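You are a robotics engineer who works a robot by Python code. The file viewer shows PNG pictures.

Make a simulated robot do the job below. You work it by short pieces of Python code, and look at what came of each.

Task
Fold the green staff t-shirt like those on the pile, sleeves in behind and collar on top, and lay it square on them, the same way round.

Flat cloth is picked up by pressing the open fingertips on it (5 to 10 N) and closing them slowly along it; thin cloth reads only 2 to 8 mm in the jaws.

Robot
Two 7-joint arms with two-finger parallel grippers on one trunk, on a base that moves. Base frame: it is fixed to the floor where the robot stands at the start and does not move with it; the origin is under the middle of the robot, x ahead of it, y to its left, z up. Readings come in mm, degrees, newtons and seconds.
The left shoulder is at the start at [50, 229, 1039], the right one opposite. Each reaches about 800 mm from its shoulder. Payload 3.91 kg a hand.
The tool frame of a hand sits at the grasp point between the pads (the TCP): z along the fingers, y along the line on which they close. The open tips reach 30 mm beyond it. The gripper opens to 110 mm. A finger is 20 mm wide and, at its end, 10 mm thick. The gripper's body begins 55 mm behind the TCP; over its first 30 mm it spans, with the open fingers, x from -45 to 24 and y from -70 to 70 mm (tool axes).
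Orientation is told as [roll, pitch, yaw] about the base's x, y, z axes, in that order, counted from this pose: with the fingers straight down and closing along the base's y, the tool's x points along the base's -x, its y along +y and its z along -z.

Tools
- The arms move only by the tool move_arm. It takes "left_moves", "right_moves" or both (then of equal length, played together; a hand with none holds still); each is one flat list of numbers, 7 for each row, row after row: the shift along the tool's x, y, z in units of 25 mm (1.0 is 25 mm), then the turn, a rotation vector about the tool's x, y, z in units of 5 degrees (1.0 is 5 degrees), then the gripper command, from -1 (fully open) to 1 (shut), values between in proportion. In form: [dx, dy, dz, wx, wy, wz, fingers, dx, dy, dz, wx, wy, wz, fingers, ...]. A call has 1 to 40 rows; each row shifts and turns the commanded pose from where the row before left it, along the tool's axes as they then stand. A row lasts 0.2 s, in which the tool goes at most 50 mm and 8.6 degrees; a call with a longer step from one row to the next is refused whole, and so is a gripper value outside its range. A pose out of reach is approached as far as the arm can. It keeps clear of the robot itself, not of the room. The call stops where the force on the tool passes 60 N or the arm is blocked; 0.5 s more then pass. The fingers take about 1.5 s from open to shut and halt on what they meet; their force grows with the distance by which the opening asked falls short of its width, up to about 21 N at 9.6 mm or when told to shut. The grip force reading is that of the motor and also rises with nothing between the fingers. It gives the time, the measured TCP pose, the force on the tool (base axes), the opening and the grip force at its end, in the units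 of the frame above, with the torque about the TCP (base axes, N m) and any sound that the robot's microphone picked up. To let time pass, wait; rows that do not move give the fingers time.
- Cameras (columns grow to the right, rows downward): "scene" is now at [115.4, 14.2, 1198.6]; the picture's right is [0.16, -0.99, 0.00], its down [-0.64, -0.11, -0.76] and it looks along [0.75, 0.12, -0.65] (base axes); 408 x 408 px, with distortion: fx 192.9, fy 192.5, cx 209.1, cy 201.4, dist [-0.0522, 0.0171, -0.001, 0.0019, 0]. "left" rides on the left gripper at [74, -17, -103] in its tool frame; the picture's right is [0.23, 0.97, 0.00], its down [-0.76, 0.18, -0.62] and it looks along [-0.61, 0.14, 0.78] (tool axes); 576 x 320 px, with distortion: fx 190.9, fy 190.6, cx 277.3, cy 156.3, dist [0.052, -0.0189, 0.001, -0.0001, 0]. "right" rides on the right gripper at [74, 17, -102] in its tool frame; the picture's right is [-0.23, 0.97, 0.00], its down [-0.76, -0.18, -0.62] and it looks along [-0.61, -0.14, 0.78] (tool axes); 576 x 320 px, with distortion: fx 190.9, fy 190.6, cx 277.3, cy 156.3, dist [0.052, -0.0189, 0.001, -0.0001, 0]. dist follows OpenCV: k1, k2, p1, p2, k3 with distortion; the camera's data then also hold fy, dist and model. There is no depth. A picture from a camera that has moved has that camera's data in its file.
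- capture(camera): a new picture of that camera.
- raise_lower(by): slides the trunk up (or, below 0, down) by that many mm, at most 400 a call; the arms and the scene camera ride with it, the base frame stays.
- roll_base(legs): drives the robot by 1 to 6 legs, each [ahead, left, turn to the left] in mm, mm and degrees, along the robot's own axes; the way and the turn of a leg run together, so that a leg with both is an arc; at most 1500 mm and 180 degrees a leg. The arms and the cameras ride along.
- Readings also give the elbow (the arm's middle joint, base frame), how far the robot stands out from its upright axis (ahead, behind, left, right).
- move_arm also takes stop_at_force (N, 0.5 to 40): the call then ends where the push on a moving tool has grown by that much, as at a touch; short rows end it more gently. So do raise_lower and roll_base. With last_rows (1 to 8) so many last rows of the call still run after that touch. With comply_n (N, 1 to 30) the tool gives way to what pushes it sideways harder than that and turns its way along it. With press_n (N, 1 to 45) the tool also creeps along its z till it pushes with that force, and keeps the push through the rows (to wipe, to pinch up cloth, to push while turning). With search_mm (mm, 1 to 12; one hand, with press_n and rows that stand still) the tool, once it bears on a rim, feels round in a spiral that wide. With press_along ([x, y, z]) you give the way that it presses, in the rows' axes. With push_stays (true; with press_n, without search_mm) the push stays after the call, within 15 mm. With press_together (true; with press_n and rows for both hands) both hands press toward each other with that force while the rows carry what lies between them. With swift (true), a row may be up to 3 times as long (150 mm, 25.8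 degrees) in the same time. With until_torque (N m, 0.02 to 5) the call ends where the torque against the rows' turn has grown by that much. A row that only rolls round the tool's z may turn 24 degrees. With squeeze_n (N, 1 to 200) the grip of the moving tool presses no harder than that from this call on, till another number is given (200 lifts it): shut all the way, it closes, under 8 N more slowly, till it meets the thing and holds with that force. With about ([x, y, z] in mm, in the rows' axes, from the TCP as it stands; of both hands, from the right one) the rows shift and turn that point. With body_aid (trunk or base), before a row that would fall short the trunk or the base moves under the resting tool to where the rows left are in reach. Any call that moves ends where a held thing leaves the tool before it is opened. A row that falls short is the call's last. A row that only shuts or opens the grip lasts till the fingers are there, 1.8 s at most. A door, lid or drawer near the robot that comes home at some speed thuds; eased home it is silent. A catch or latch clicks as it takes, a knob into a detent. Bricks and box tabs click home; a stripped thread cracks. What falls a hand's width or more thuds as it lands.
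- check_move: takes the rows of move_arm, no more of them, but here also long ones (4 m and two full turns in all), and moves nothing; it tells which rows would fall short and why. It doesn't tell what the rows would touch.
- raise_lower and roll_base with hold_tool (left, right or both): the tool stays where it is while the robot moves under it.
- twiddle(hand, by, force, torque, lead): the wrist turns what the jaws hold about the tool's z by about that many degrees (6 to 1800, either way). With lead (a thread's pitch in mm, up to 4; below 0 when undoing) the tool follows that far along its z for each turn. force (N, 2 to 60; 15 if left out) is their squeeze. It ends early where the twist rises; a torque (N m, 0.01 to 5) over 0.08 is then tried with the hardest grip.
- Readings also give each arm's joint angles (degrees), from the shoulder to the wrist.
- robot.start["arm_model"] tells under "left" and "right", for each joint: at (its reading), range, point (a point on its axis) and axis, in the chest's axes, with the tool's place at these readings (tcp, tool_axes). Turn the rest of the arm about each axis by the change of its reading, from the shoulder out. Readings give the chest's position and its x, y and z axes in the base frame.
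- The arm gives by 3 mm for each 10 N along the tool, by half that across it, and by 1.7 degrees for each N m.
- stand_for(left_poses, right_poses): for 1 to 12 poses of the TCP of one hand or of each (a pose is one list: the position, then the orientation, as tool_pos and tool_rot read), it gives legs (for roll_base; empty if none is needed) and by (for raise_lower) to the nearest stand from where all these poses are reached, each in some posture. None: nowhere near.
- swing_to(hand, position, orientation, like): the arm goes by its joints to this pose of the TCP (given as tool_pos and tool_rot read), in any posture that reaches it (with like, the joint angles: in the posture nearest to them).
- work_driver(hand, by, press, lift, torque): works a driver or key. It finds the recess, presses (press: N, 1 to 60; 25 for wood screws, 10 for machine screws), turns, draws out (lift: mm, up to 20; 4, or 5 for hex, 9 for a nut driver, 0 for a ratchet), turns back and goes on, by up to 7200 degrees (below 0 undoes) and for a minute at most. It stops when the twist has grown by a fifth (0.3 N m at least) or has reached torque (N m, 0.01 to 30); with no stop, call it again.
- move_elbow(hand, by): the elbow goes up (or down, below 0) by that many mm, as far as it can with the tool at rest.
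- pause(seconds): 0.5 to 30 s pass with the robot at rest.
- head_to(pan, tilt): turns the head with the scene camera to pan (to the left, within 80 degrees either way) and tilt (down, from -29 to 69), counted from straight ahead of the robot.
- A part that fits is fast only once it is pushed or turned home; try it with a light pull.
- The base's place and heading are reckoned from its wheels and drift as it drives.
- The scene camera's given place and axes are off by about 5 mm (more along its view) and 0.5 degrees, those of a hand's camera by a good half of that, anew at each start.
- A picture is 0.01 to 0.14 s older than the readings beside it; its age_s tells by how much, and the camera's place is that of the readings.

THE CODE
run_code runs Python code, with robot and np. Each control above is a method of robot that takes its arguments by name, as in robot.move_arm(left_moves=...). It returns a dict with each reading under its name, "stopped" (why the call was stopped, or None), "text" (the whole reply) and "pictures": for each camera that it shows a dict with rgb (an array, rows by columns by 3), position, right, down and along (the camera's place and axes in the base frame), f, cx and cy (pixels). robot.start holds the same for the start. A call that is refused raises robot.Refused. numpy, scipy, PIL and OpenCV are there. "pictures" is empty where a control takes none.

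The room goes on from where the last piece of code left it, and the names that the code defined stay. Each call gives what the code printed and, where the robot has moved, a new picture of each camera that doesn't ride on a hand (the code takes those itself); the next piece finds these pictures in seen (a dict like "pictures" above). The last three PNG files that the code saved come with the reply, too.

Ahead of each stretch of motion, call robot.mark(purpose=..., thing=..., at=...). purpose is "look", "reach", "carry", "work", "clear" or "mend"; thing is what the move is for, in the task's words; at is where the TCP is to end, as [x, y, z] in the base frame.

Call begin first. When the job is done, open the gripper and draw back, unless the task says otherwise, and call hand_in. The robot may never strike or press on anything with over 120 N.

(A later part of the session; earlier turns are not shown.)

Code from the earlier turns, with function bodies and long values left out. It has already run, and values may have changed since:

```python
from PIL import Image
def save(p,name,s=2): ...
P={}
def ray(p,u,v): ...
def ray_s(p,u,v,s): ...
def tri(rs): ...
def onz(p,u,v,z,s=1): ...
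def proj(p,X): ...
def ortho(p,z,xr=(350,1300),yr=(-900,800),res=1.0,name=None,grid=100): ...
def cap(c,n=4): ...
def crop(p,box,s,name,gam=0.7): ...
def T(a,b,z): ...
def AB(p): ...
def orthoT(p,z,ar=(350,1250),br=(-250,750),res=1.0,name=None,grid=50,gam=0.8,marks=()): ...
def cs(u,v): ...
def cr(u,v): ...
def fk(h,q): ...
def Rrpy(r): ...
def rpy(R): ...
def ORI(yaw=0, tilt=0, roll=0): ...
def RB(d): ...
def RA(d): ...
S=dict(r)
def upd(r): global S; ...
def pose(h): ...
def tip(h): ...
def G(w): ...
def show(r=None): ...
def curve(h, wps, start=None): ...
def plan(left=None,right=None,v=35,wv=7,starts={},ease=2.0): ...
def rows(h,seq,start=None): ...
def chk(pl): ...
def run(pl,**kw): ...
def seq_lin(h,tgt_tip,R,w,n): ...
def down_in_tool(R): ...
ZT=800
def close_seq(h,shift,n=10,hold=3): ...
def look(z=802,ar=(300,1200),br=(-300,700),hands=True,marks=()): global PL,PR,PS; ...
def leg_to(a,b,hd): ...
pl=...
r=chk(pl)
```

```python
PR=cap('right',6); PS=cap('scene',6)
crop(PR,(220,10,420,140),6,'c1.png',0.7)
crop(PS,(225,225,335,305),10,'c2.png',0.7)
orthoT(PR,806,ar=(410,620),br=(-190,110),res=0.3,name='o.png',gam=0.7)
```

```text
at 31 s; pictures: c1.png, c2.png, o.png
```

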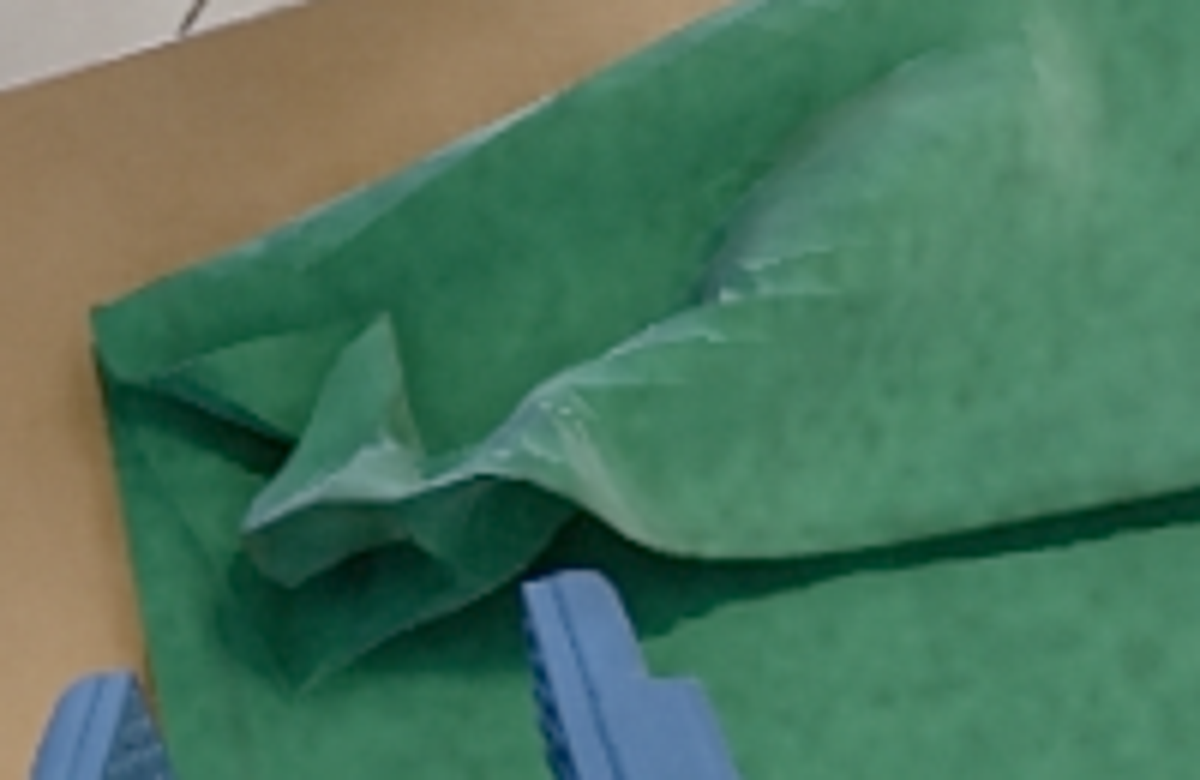

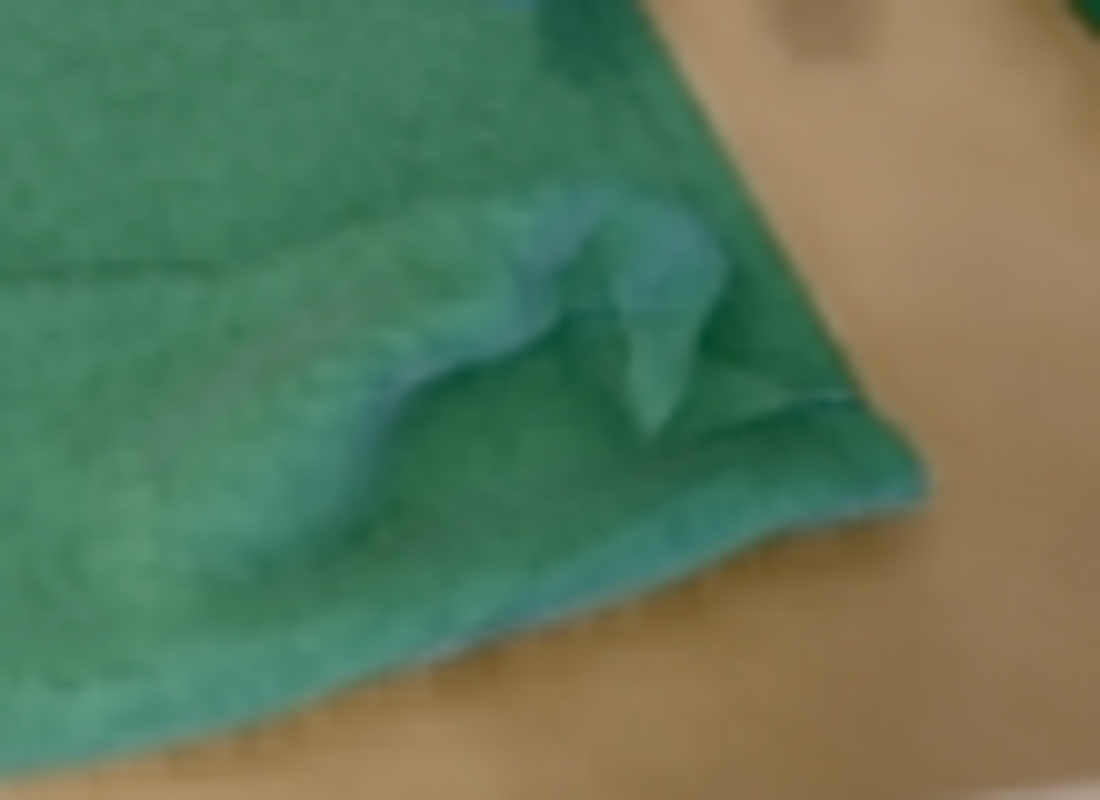

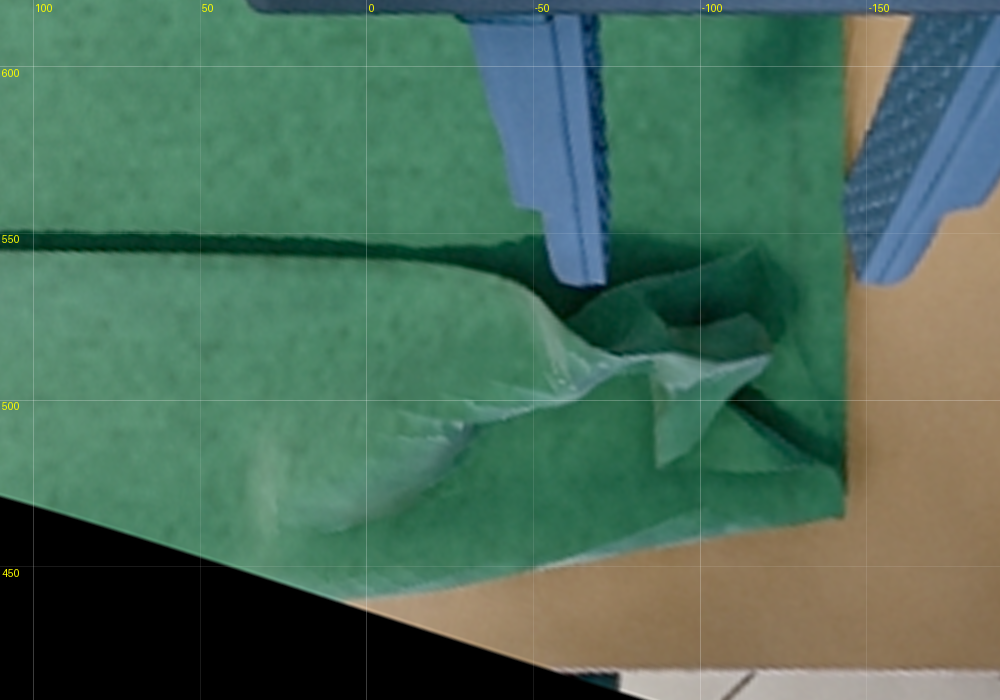

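```python
def cc(p,box,s): return lambda u,v: ray(p,box[0]+(u+.5)/s-.5,box[1]+(v+.5)/s-.5)
a1=cc(PR,(220,10),6); a2=cc(PS,(225,225),10)
for n,u,v in [('tip',(386,316),(653,440)),('ridge end',(245,530),(727,265)),('fold corner',(93,312),(928,495)),('ridge mid',(480,465),(600,195)),('ruck',(715,295),(400,385)),('hem cross',(150,385),(800,398))]:
    x,e=tri([a1(*u),a2(*v)]); print(n,AB(x),e)
print(AB(PR['position']),AB(PS['position']))
```

```text
tip [486.4 -86.6 817.1] [0.4, 0.4]
ridge end [ 520.8 -116.9  825.7] [0.1, 0.1]
fold corner [ 468.7 -141.4  811.8] [0.5, 0.5]
ridge mid [527.3 -78.9 851.6] [2.8, 2.8]
ruck [501.6 -33.9 825.9] [0.6, 0.6]
hem cross [ 490.4 -126.8  818. ] [4.4, 4.4]
[ 591.5  -81.7 1018.9] [ 304.7  110.4 1196.3]
at 31 s; pictures: none, as the robot has not moved
```

```python
Rm=ORI(-80,0)
pl=plan(right=[(T(535,-99,ZT+72),ORI(-50,-12),70),(T(515,-98,ZT+52),Rm,76)],v=30,wv=8)
r=chk(pl)
if 'every row' in r['text']:
    robot.mark(purpose='mend',thing='rumpled hem corner of the green t-shirt',at=[float(x) for x in pl['right'][-1][0]])
    run(pl); PR2=cap('right',4); crop(PR2,(130,20,450,220),4,'c1.png',0.7)
    orthoT(PR2,815,ar=(410,620),br=(-190,110),res=0.3,name='o.png',gam=0.7)
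```

```text
N 14 every row is in reach
stopped: None t 34.0
left tipAB [660.2 368.7 875.7] rot [0.0, 40.1, -10.0] F [0.0, 0.0, -0.2] w 53.4 gf 0.0 q [106.0, 38.8, -119.7, 65.7, 129.4, -113.1, 30.8]
right tipAB [514.8 -97.6 851.6] rot [0.1, 0.1, -90.0] F [0.3, 0.3, 0.0] w 74.7 gf 0.1 q [126.8, 46.6, -124.8, 127.6, -73.7, 70.6, -36.7]
base [208.0, 90.9, -17.2] AB [189.1 125.6   0. ] chest z 1039.6
["right joints allow a turn about the tool's z of: [210.0, -130.0]"]
at 34 s; pictures: scene, c1.png, o.png
```

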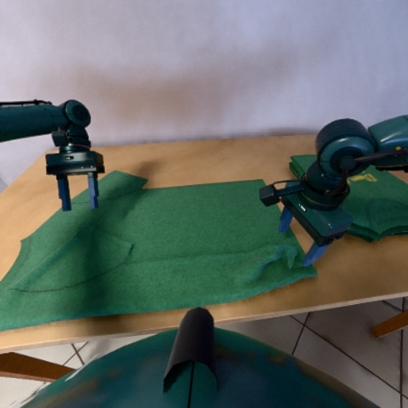

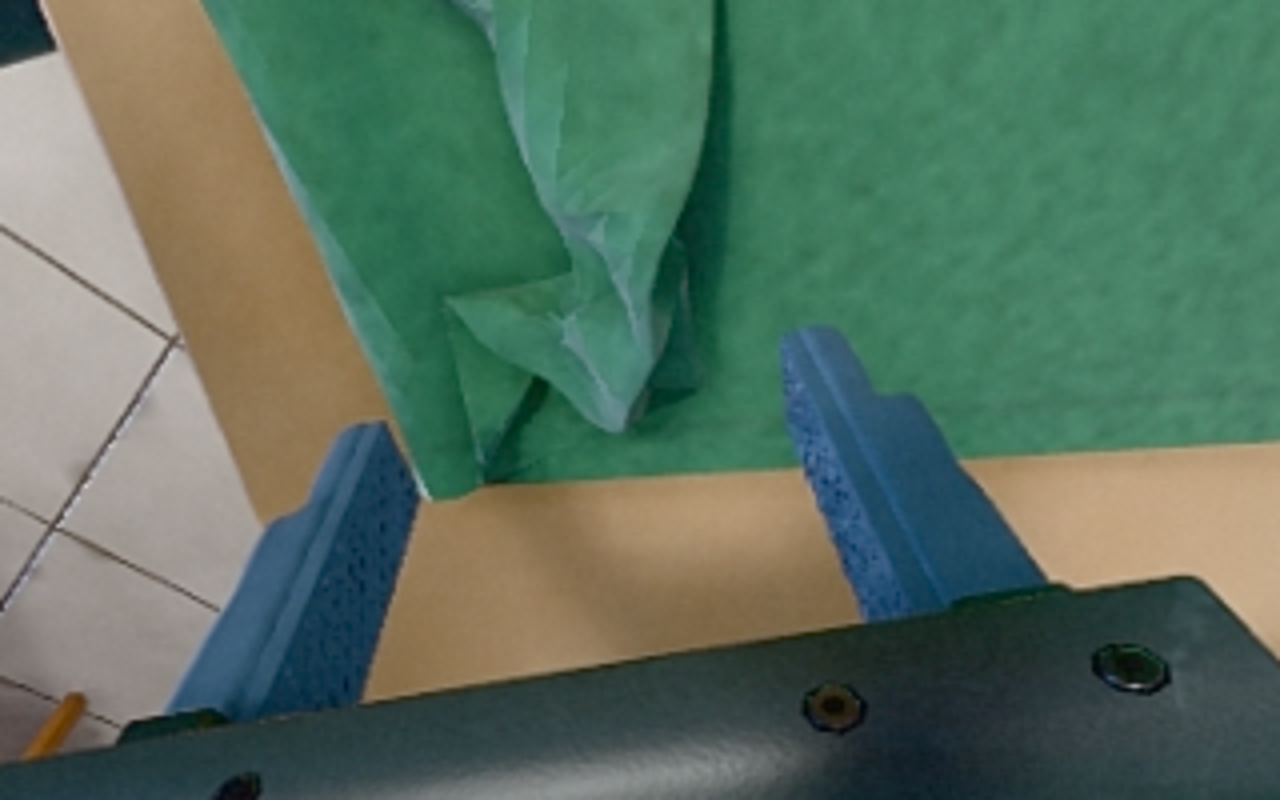

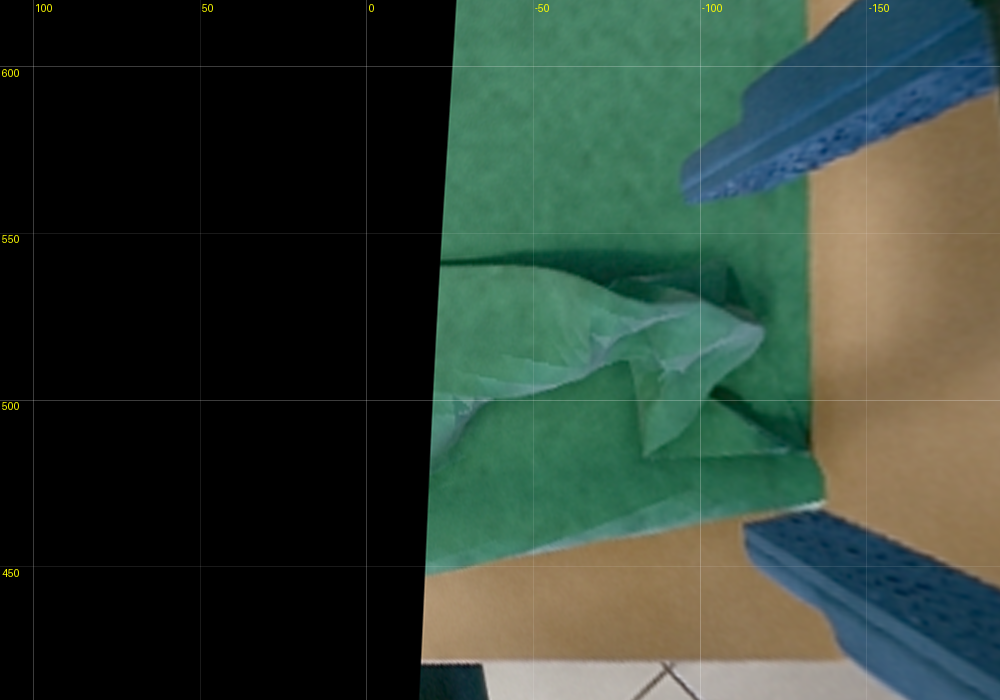

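```python
a3=cc(PR2,(130,20),4)
for n,u,v in [('tuck',(386,316),(445,298)),('corner',(245,530),(620,432)),('fold corner',(93,312),(425,498)),('low bend',(305,690),(697,390)),('seam kink',(540,400),(590,225)),('x',(290,585),(645,410))]:
    x,e=tri([a1(*u),a3(*v)]); print(n,AB(x),e)
```

```text
tuck [480.9 -86.8 805.8] [0.6, 0.6]
corner [ 520.3 -116.8  821.4] [1.4, 1.4]
fold corner [ 466.  -142.3  806.7] [0.0, 0.0]
low bend [ 543.3 -116.7  797.6] [1.1, 1.1]
seam kink [516.  -64.3 835.9] [1.2, 1.2]
x [ 528.1 -112.9  815. ] [0.5, 0.5]
at 34 s; pictures: none, as the robot has not moved
```

```python
Rm=ORI(-87,0)
robot.mark(purpose='mend',thing='rumpled hem corner of the green t-shirt',at=[float(x) for x in T(520,-108,841)])
pl=plan(right=[(T(520,-108,811),Rm,50)],v=16)
s=pl['right']; s+=[(s[-1][0],Rm,w) for w in(40,30,20,10,0,0,0)]
run(pl)
PR2=cap('right',2); crop(PR2,(130,20,450,220),4,'c1.png',0.7)
if S['right_grip_width']>1.5:
    pl=plan(right=[(T(495,-122,850),Rm,0),(T(452,-133,884),ORI(-90,0),0)],v=16)
    robot.mark(purpose='mend',thing='rumpled hem corner of the green t-shirt',at=[float(x) for x in pl['right'][-1][0]])
    run(pl); PR2=cap('right',2); crop(PR2,(100,0,480,240),3,'c2.png',0.7); PS=cap('scene'); crop(PS,(200,180,380,330),6,'s.png',0.7)
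```

```text
stopped: None t 47.1
left tipAB [660.2 368.8 875.7] rot [0.0, 40.1, -10.0] F [-0.1, 0.0, -0.1] w 53.4 gf 0.1 q [106.1, 38.8, -119.7, 65.7, 129.4, -113.2, 30.8]
right tipAB [ 520.4 -108.6  810.8] rot [-0.1, 0.0, -97.0] F [0.1, 0.3, 0.0] w 2.7 gf 9.3 q [119.6, 48.0, -125.7, 126.6, -81.2, 68.6, -29.4]
base [208.0, 90.9, -17.2] AB [189.1 125.6   0. ] chest z 1039.1
["right joints allow a turn about the tool's z of: [200.0, -140.0]"]
stopped: None t 49.3
left tipAB [660.2 368.8 875.7] rot [0.0, 40.1, -10.0] F [0.0, 0.1, 0.0] w 53.4 gf 0.0 q [106.1, 38.8, -119.7, 65.7, 129.5, -113.2, 30.8]
right tipAB [ 451.2 -132.7  884.4] rot [0.3, -0.2, -99.8] F [0.1, 0.8, -0.1] w 2.7 gf 9.1 q [134.7, 62.2, -122.2, 139.4, -71.1, 81.3, -27.3]
base [208.0, 90.9, -17.2] AB [189.1 125.6   0. ] chest z 1039.0
["right joints allow a turn about the tool's z of: [200.0, -140.0]"]
at 50 s; pictures: scene, c1.png, c2.png, s.png
```

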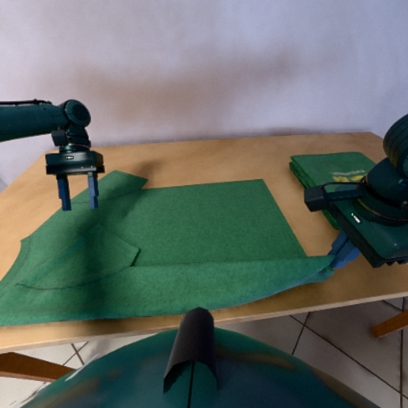

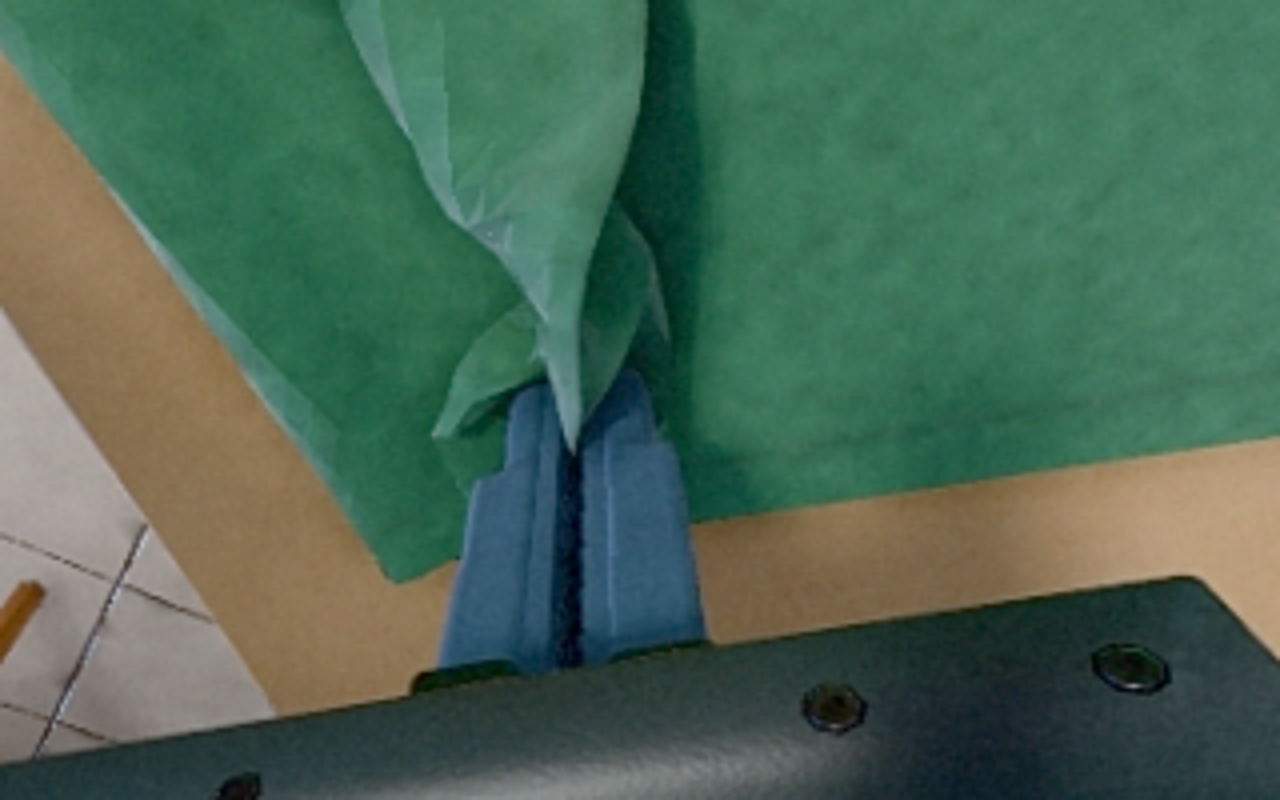

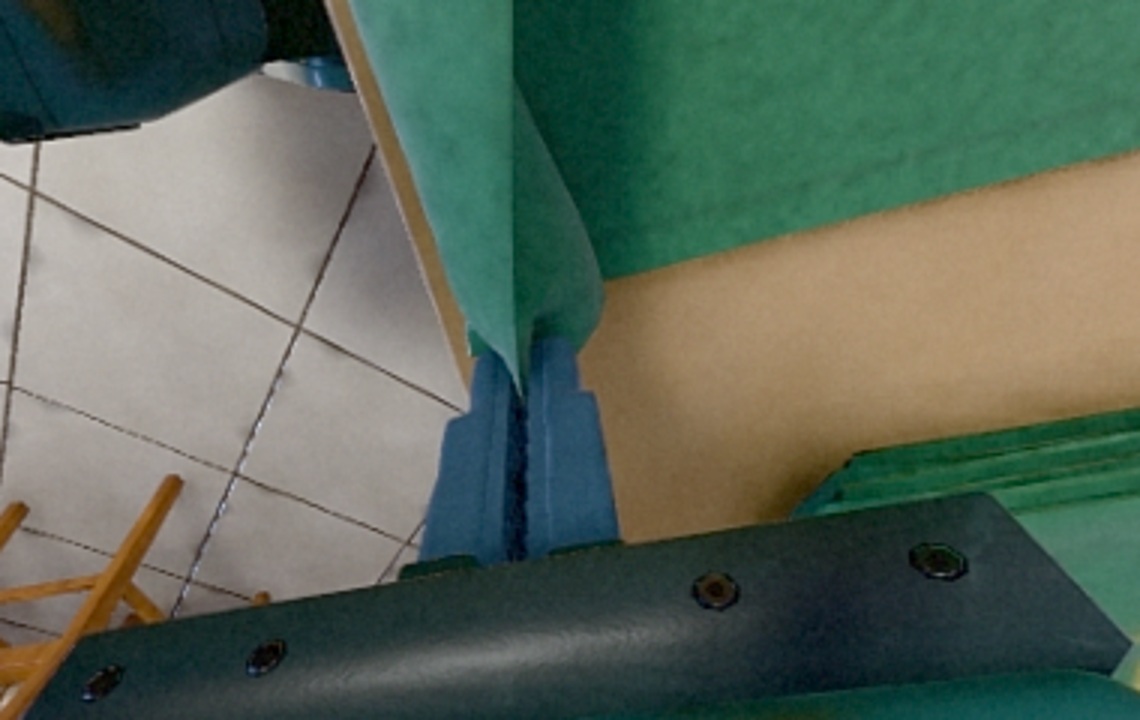

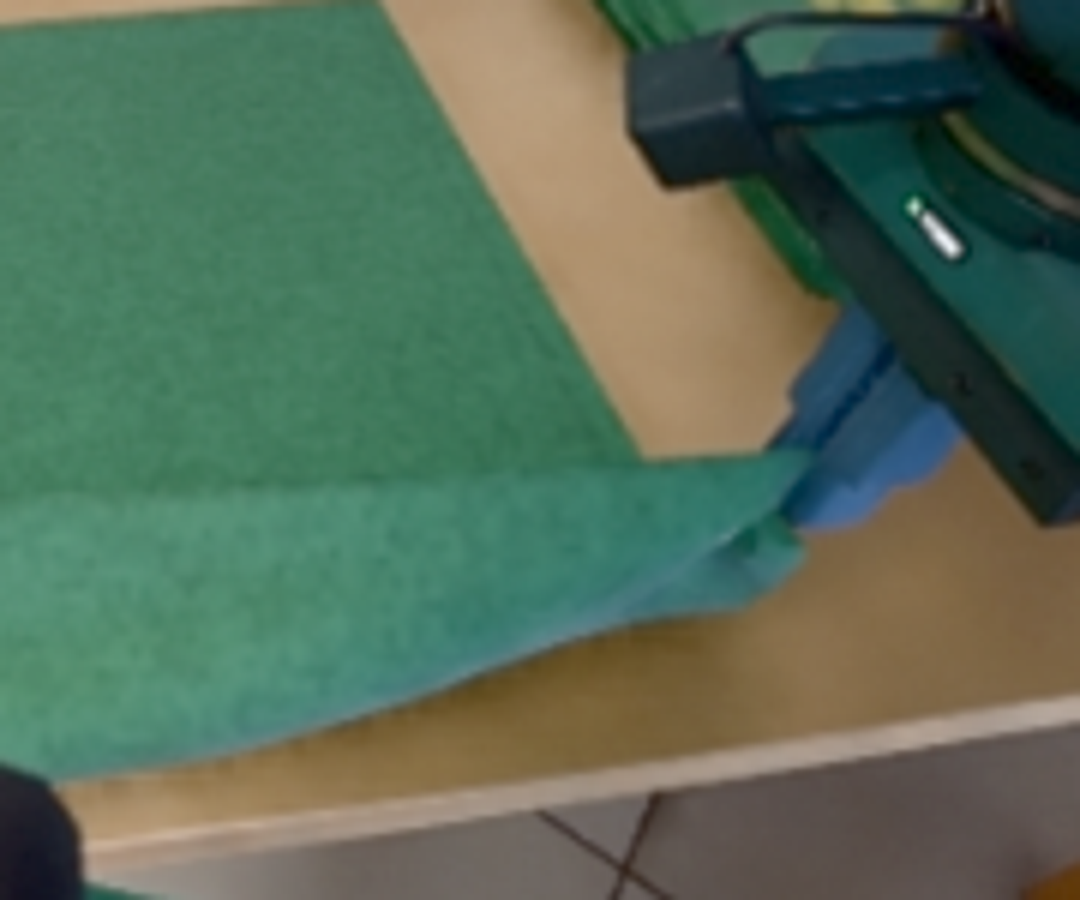

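```python
PS=cap('scene'); orthoT(PS,803,ar=(350,1000),br=(-300,620),res=0.8,name='o.png')
PL=cap('left'); orthoT(PL,803,ar=(380,750),br=(150,620),res=0.5,name='o2.png')
PR2=cap('right',6); crop(PR2,(220,60,340,160),10,'c2.png',0.7)
```

```text
at 50 s; pictures: o.png, o2.png, c2.png
```

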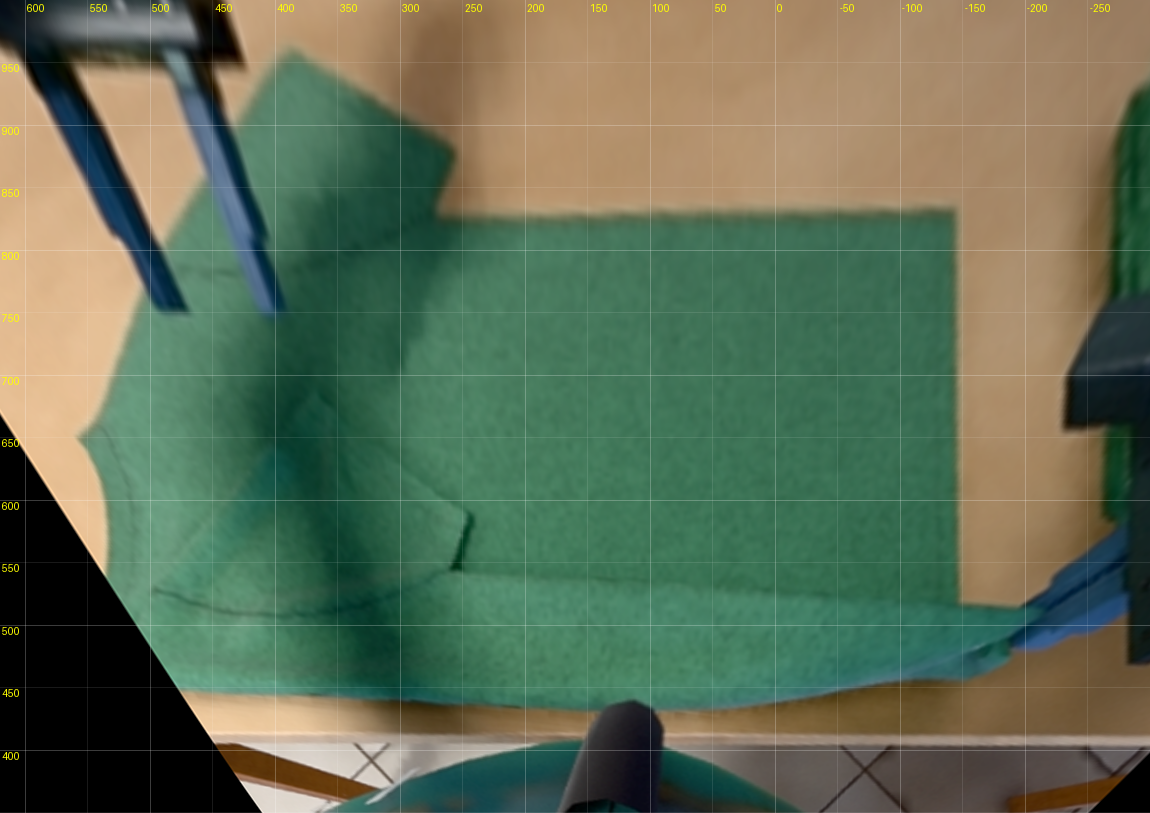

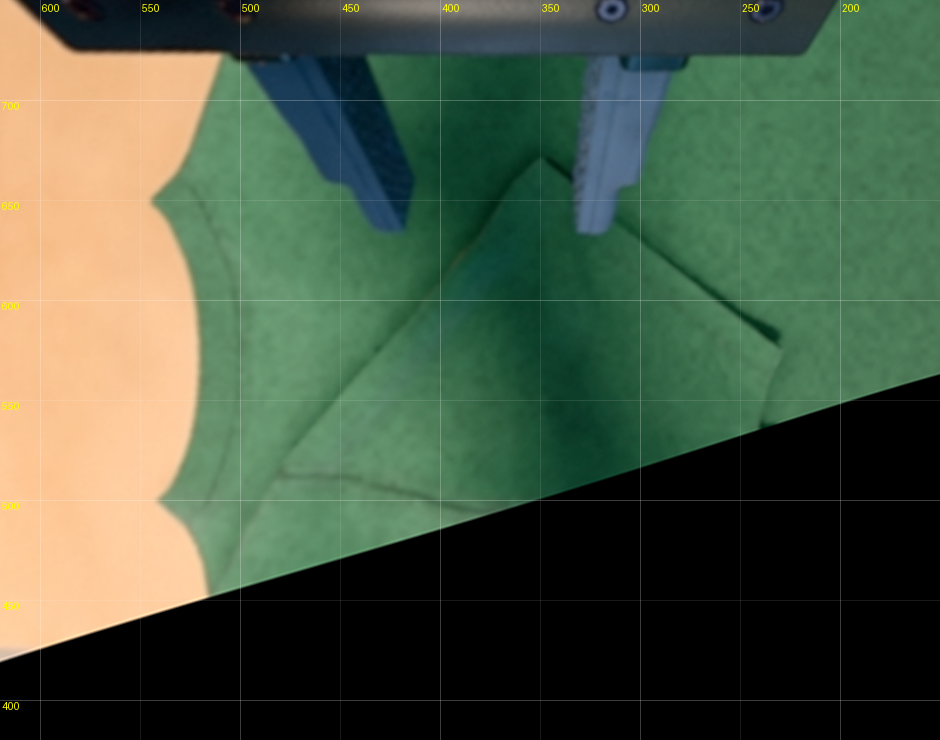

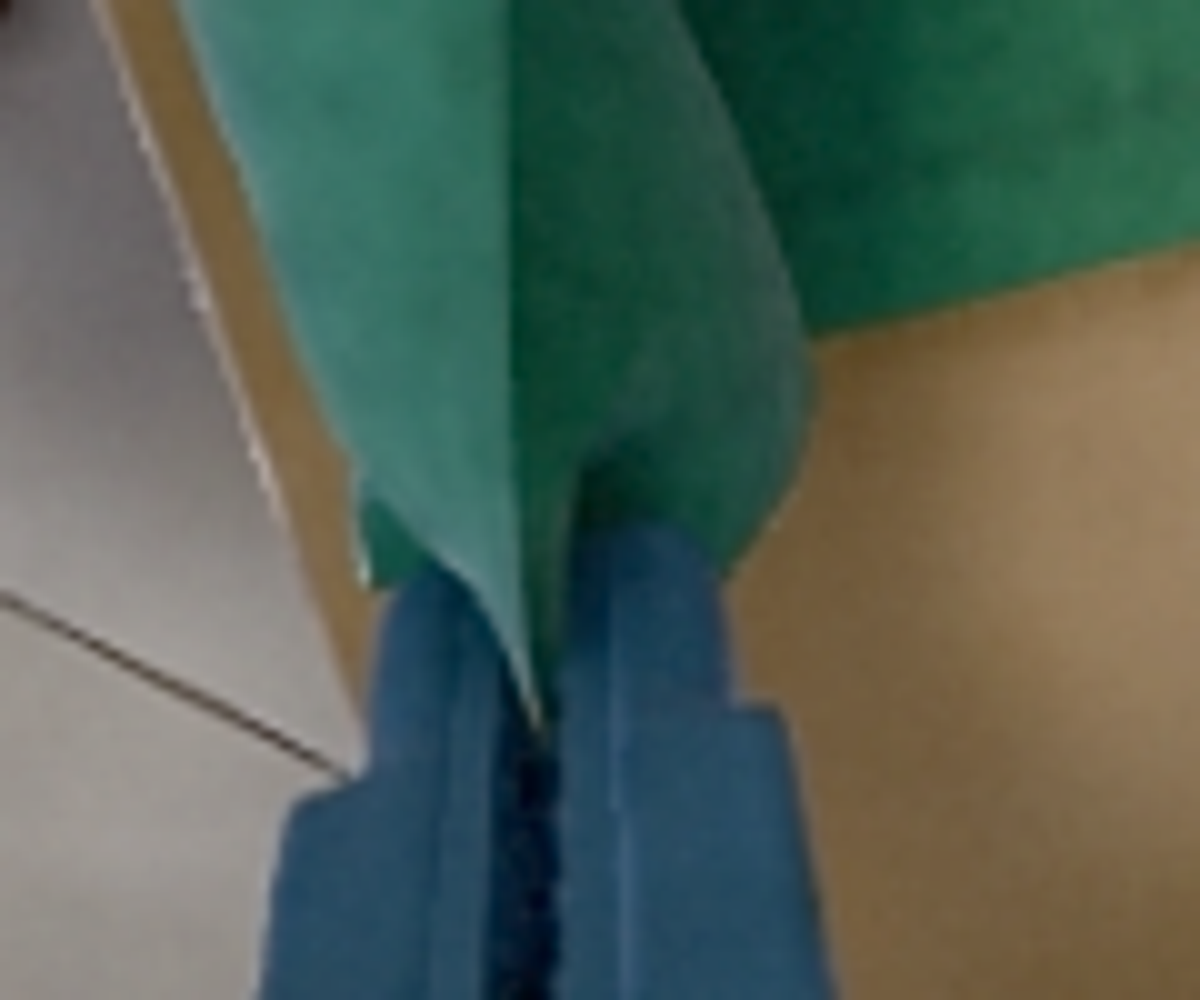

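```python
Rn=ORI(-90,0)
pl=plan(right=[(T(495,-133,862),RB(-22)@Rn,0),(T(532,-135,815),RB(-38)@Rn,0)],v=16,wv=5)
r=chk(pl)
if 'every row' in r['text']:
    robot.mark(purpose='mend',thing='rumpled hem corner of the green t-shirt',at=[float(x) for x in pl['right'][-1][0]])
    run(pl); PR2=cap('right',2); crop(PR2,(100,0,480,240),3,'c2.png',0.7); PS=cap('scene'); crop(PS,(200,180,380,330),6,'s.png',0.7)
    orthoT(PS,803,ar=(350,1000),br=(-300,620),res=0.8,name='o.png')
```

```text
N 11 every row is in reach
stopped: None t 52.0
left tipAB [660.3 368.7 875.7] rot [0.0, 40.1, -10.0] F [0.1, 0.1, 0.0] w 53.4 gf 0.0 q [106.2, 38.8, -119.7, 65.7, 129.5, -113.2, 30.8]
right tipAB [ 531.7 -135.9  814.4] rot [-38.1, 0.4, -100.2] F [-0.1, 0.5, -0.1] w 2.7 gf 9.5 q [107.2, 34.5, -125.0, 89.9, -50.3, 95.7, -53.6]
base [208.0, 90.9, -17.2] AB [189.1 125.6   0. ] chest z 1039.0
["right joints allow a turn about the tool's z of: [230.0, -130.0]"]
at 52 s; pictures: scene, c2.png, s.png, o.png
```

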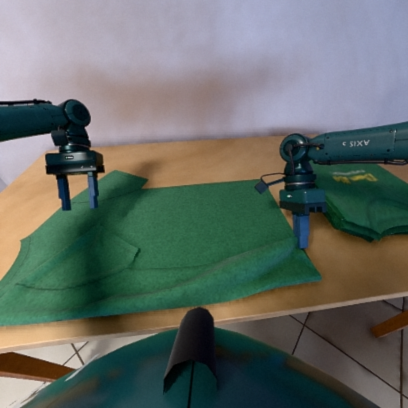

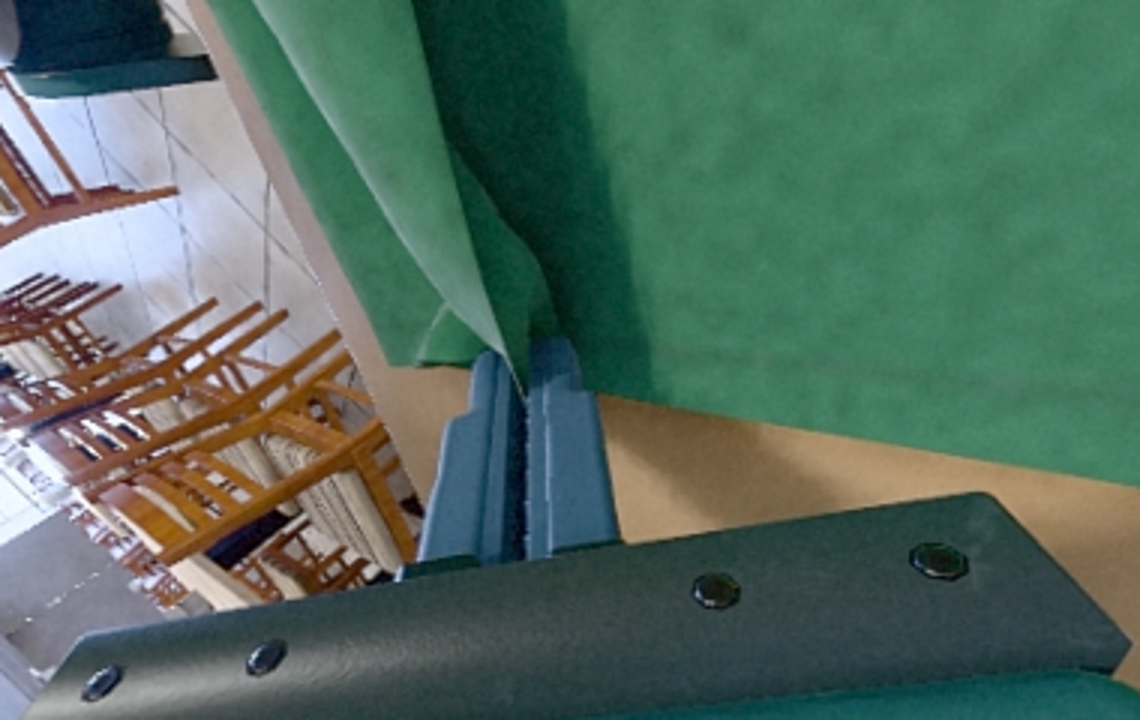

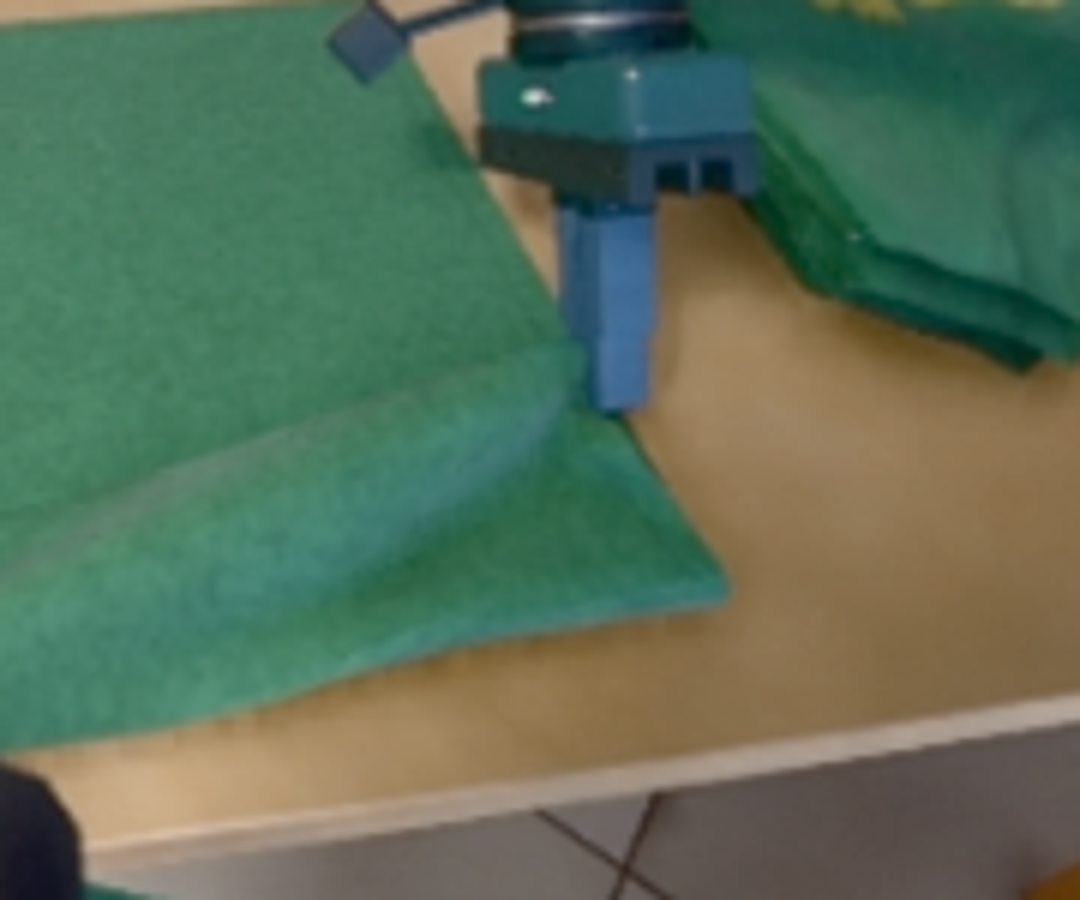

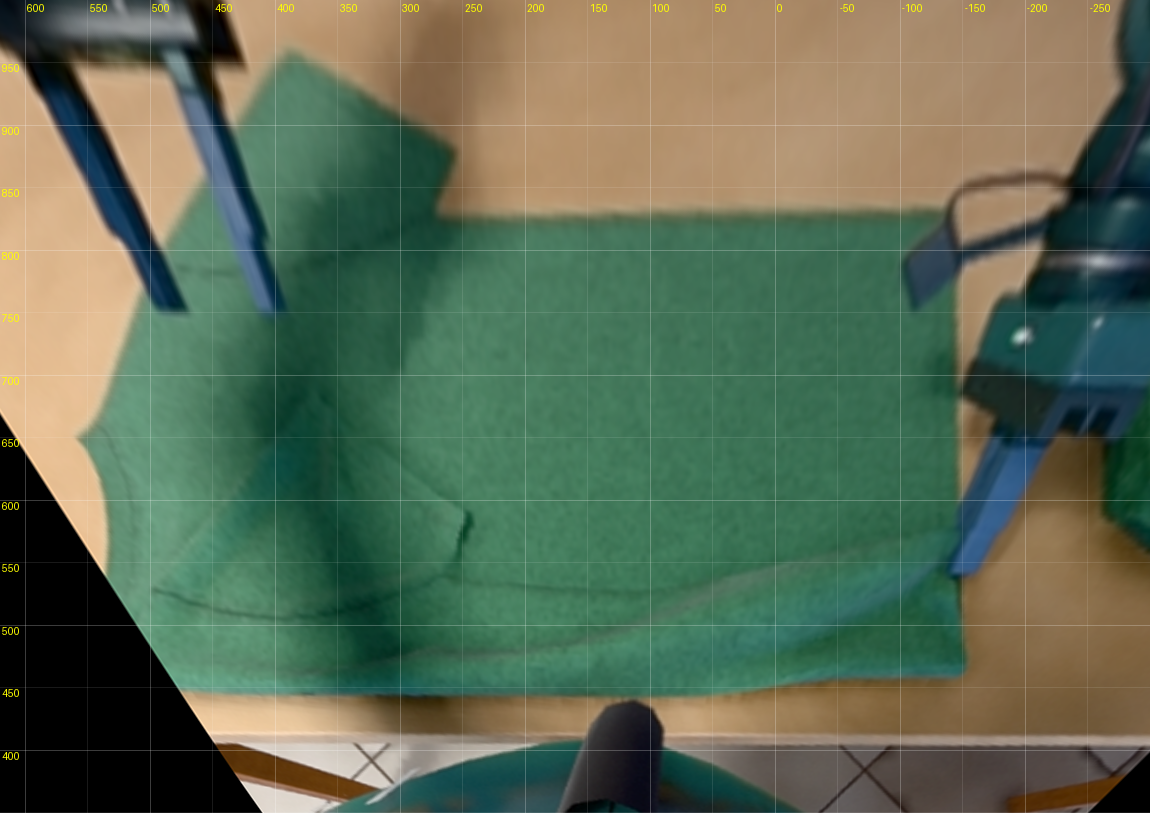

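```python
Rq=RB(-40)@Rn
pl=plan(right=[(T(550,-133,816),Rq,0),(T(553,-133,824),Rq,24),(T(600,-128,868),RB(-25)@ORI(-80,0),45)],v=20,wv=6)
r=chk(pl)
if 'every row' in r['text']:
    robot.mark(purpose='clear',thing='hem corner of the green t-shirt',at=[float(x) for x in pl['right'][-1][0]])
    run(pl); PR2=cap('right',2); crop(PR2,(100,0,480,240),3,'c2.png',0.7); PS=cap('scene'); crop(PS,(0,160,380,340),3,'s.png',0.7)
    orthoT(PS,803,ar=(350,1000),br=(-300,620),res=0.8,name='o.png')
```

```text
N 9 every row is in reach
stopped: None t 54.4
left tipAB [660.3 368.8 875.7] rot [0.0, 40.1, -10.0] F [0.4, 0.0, 0.1] w 53.4 gf 0.1 q [106.2, 38.8, -119.7, 65.7, 129.5, -113.2, 30.8]
right tipAB [ 601.1 -127.   868.7] rot [-24.7, 3.8, -90.9] F [0.0, 0.3, -0.1] w 43.5 gf 0.0 q [112.5, 31.1, -119.9, 82.7, -53.7, 96.3, -64.4]
base [208.0, 90.9, -17.2] AB [189.1 125.6   0. ] chest z 1038.8
["right joints allow a turn about the tool's z of: [250.0, -110.0]"]
at 54 s; pictures: scene, c2.png, s.png, o.png
```

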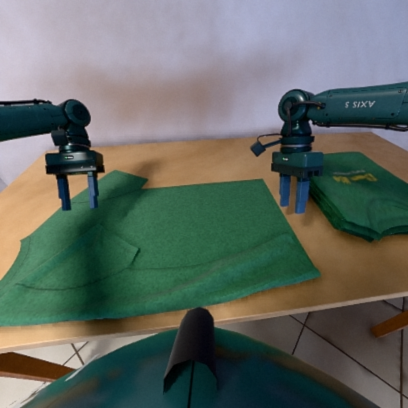

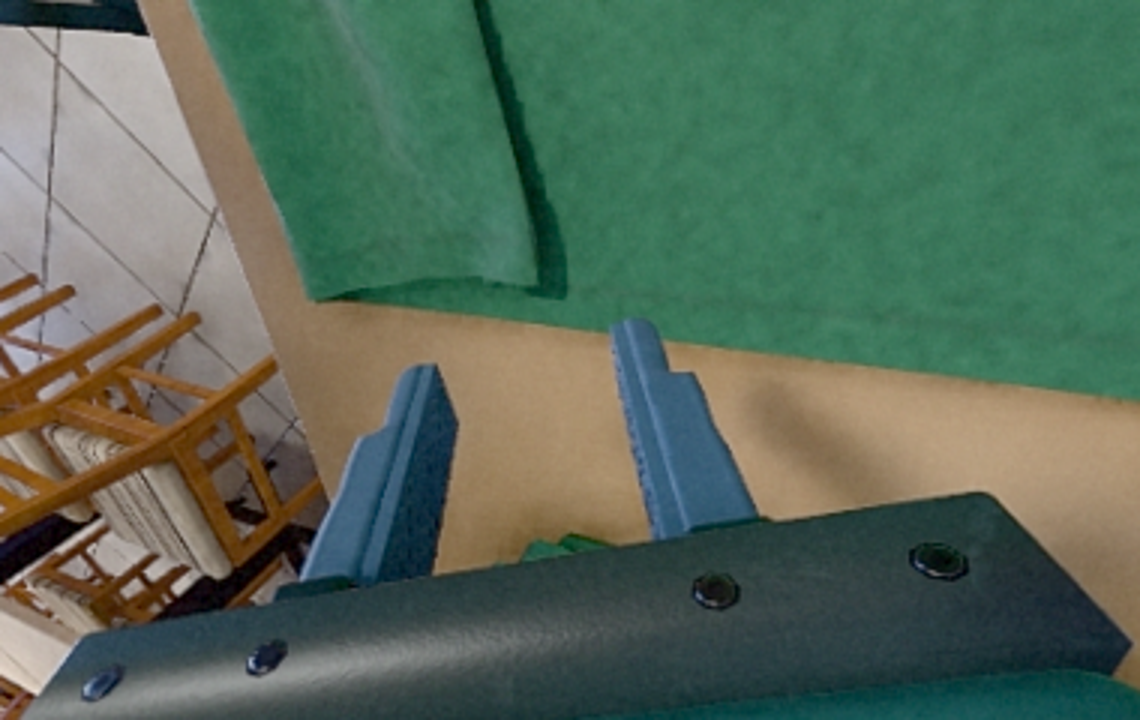

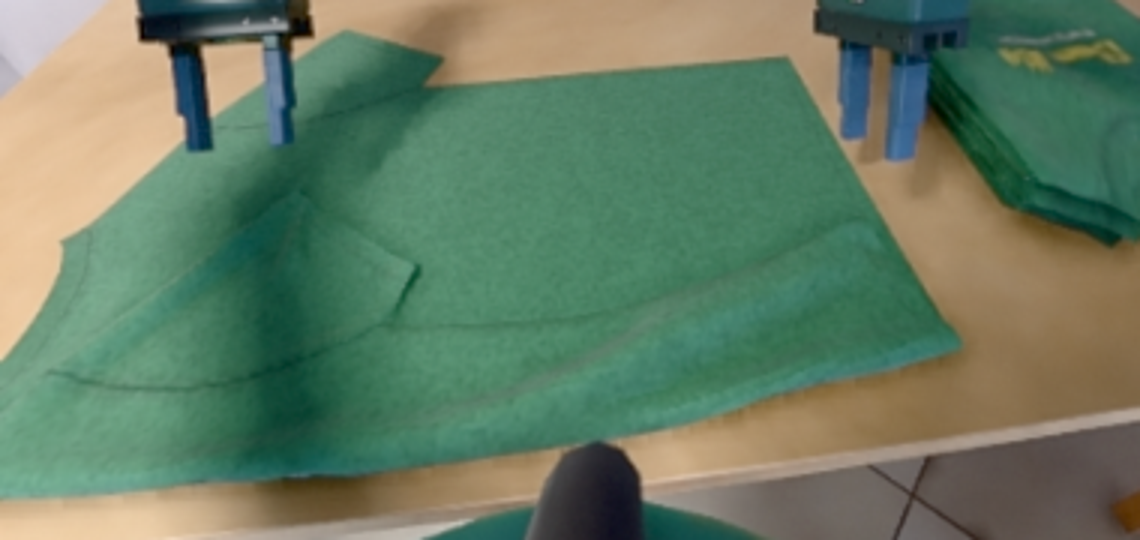

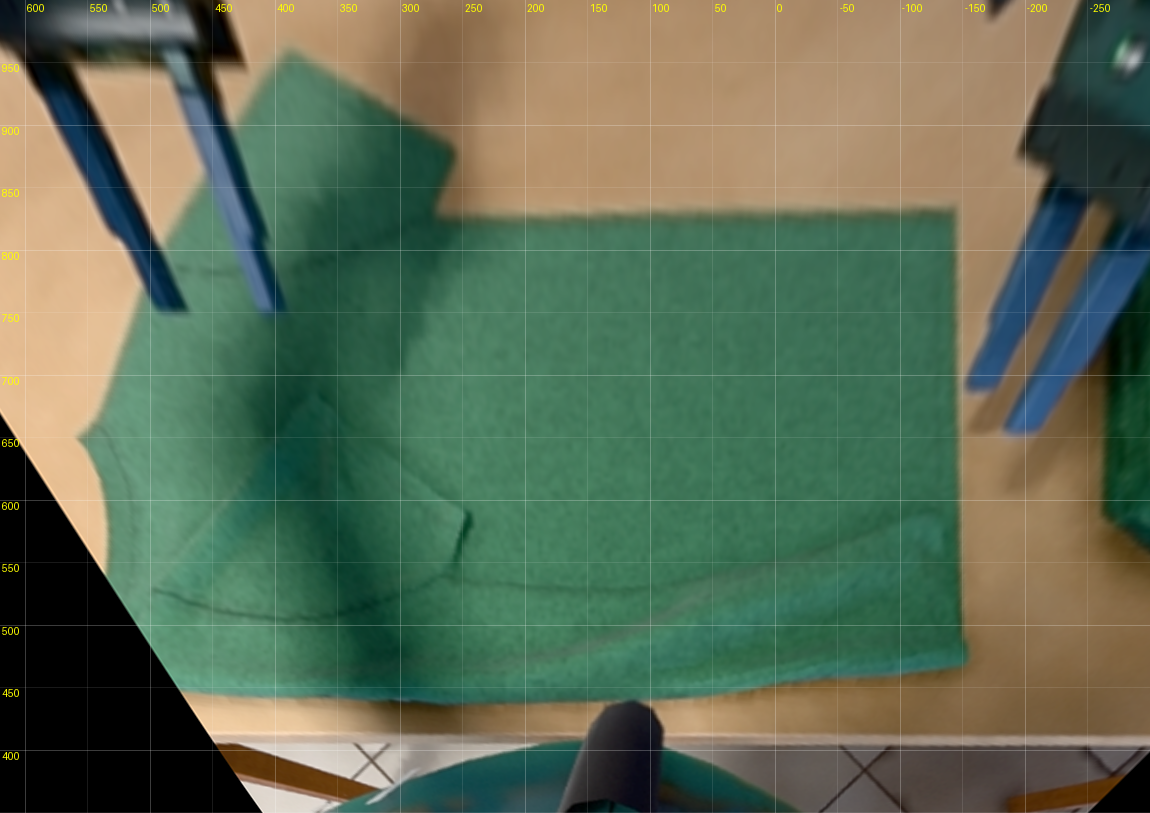

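```python
Rl=ORI(0,16); Rn=ORI(-90,0)
pl=plan([(T(800,372,ZT+80),ORI(0,-8),52),(T(908,372,ZT+28),Rl,52)],
        [(T(720,-120,ZT+66),RB(-10)@ORI(-86,0),42),(T(798,-116,ZT+26),Rn,40)],v=35,wv=7.5)
r=chk(pl)
def hands_ortho(zl=802,zr=799,ml=(),mr=(),half=130,res=0.4):
    global PL,PR
    PL=cap('left',3);PR=cap('right',3); ims=[]
    for h,p,z,m in(('left',PL,zl,ml),('right',PR,zr,mr)):
        t=AB(tip(h)); R=pose(h)[1]; w=S[h+'_grip_width']
        mk=[AB(tip(h)+s*(w/2+d)*R[:,1]+e*R[:,0]) for s in(1,-1) for d in(0,10) for e in(-10,10)]
        ims.append(orthoT(p,z,ar=(t[0]-half,t[0]+half),br=(t[1]-half,t[1]+half),res=res,marks=mk+list(m),gam=0.7))
    I=Image.new('RGB',(ims[0].width*2+10,ims[0].height)); I.paste(ims[0],(0,0)); I.paste(ims[1],(ims[0].width+10,0)); I.save('ho.png')
if 'every row' in r['text']:
    robot.mark(purpose='reach',thing='far sleeve and hem corner of the green t-shirt',at=[float(x) for x in pl['left'][-1][0]])
    run(pl); hands_ortho(); save(PR,'r.png',2)
```

```text
N 10 every row is in reach
stopped: None t 56.9
left tipAB [908.3 371.8 829.1] rot [0.1, -16.4, -10.3] F [0.0, 0.1, -0.1] w 53.4 gf 0.0 q [99.8, 30.0, -116.5, 45.2, 105.6, -65.7, 20.2]
right tipAB [ 796.6 -115.8  825.9] rot [0.1, 0.2, -99.9] F [0.4, 0.3, 0.4] w 40.5 gf 0.1 q [99.6, 11.6, -117.1, 40.9, -64.5, 81.2, -72.2]
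base [208.0, 90.9, -17.2] AB [189.1 125.6   0. ] chest z 1040.5
["left joints allow a turn about the tool's z of: [190.0, -150.0]", "right joints allow a turn about the tool's z of: [250.0, -100.0]"]
at 57 s; pictures: scene, ho.png, r.png
```

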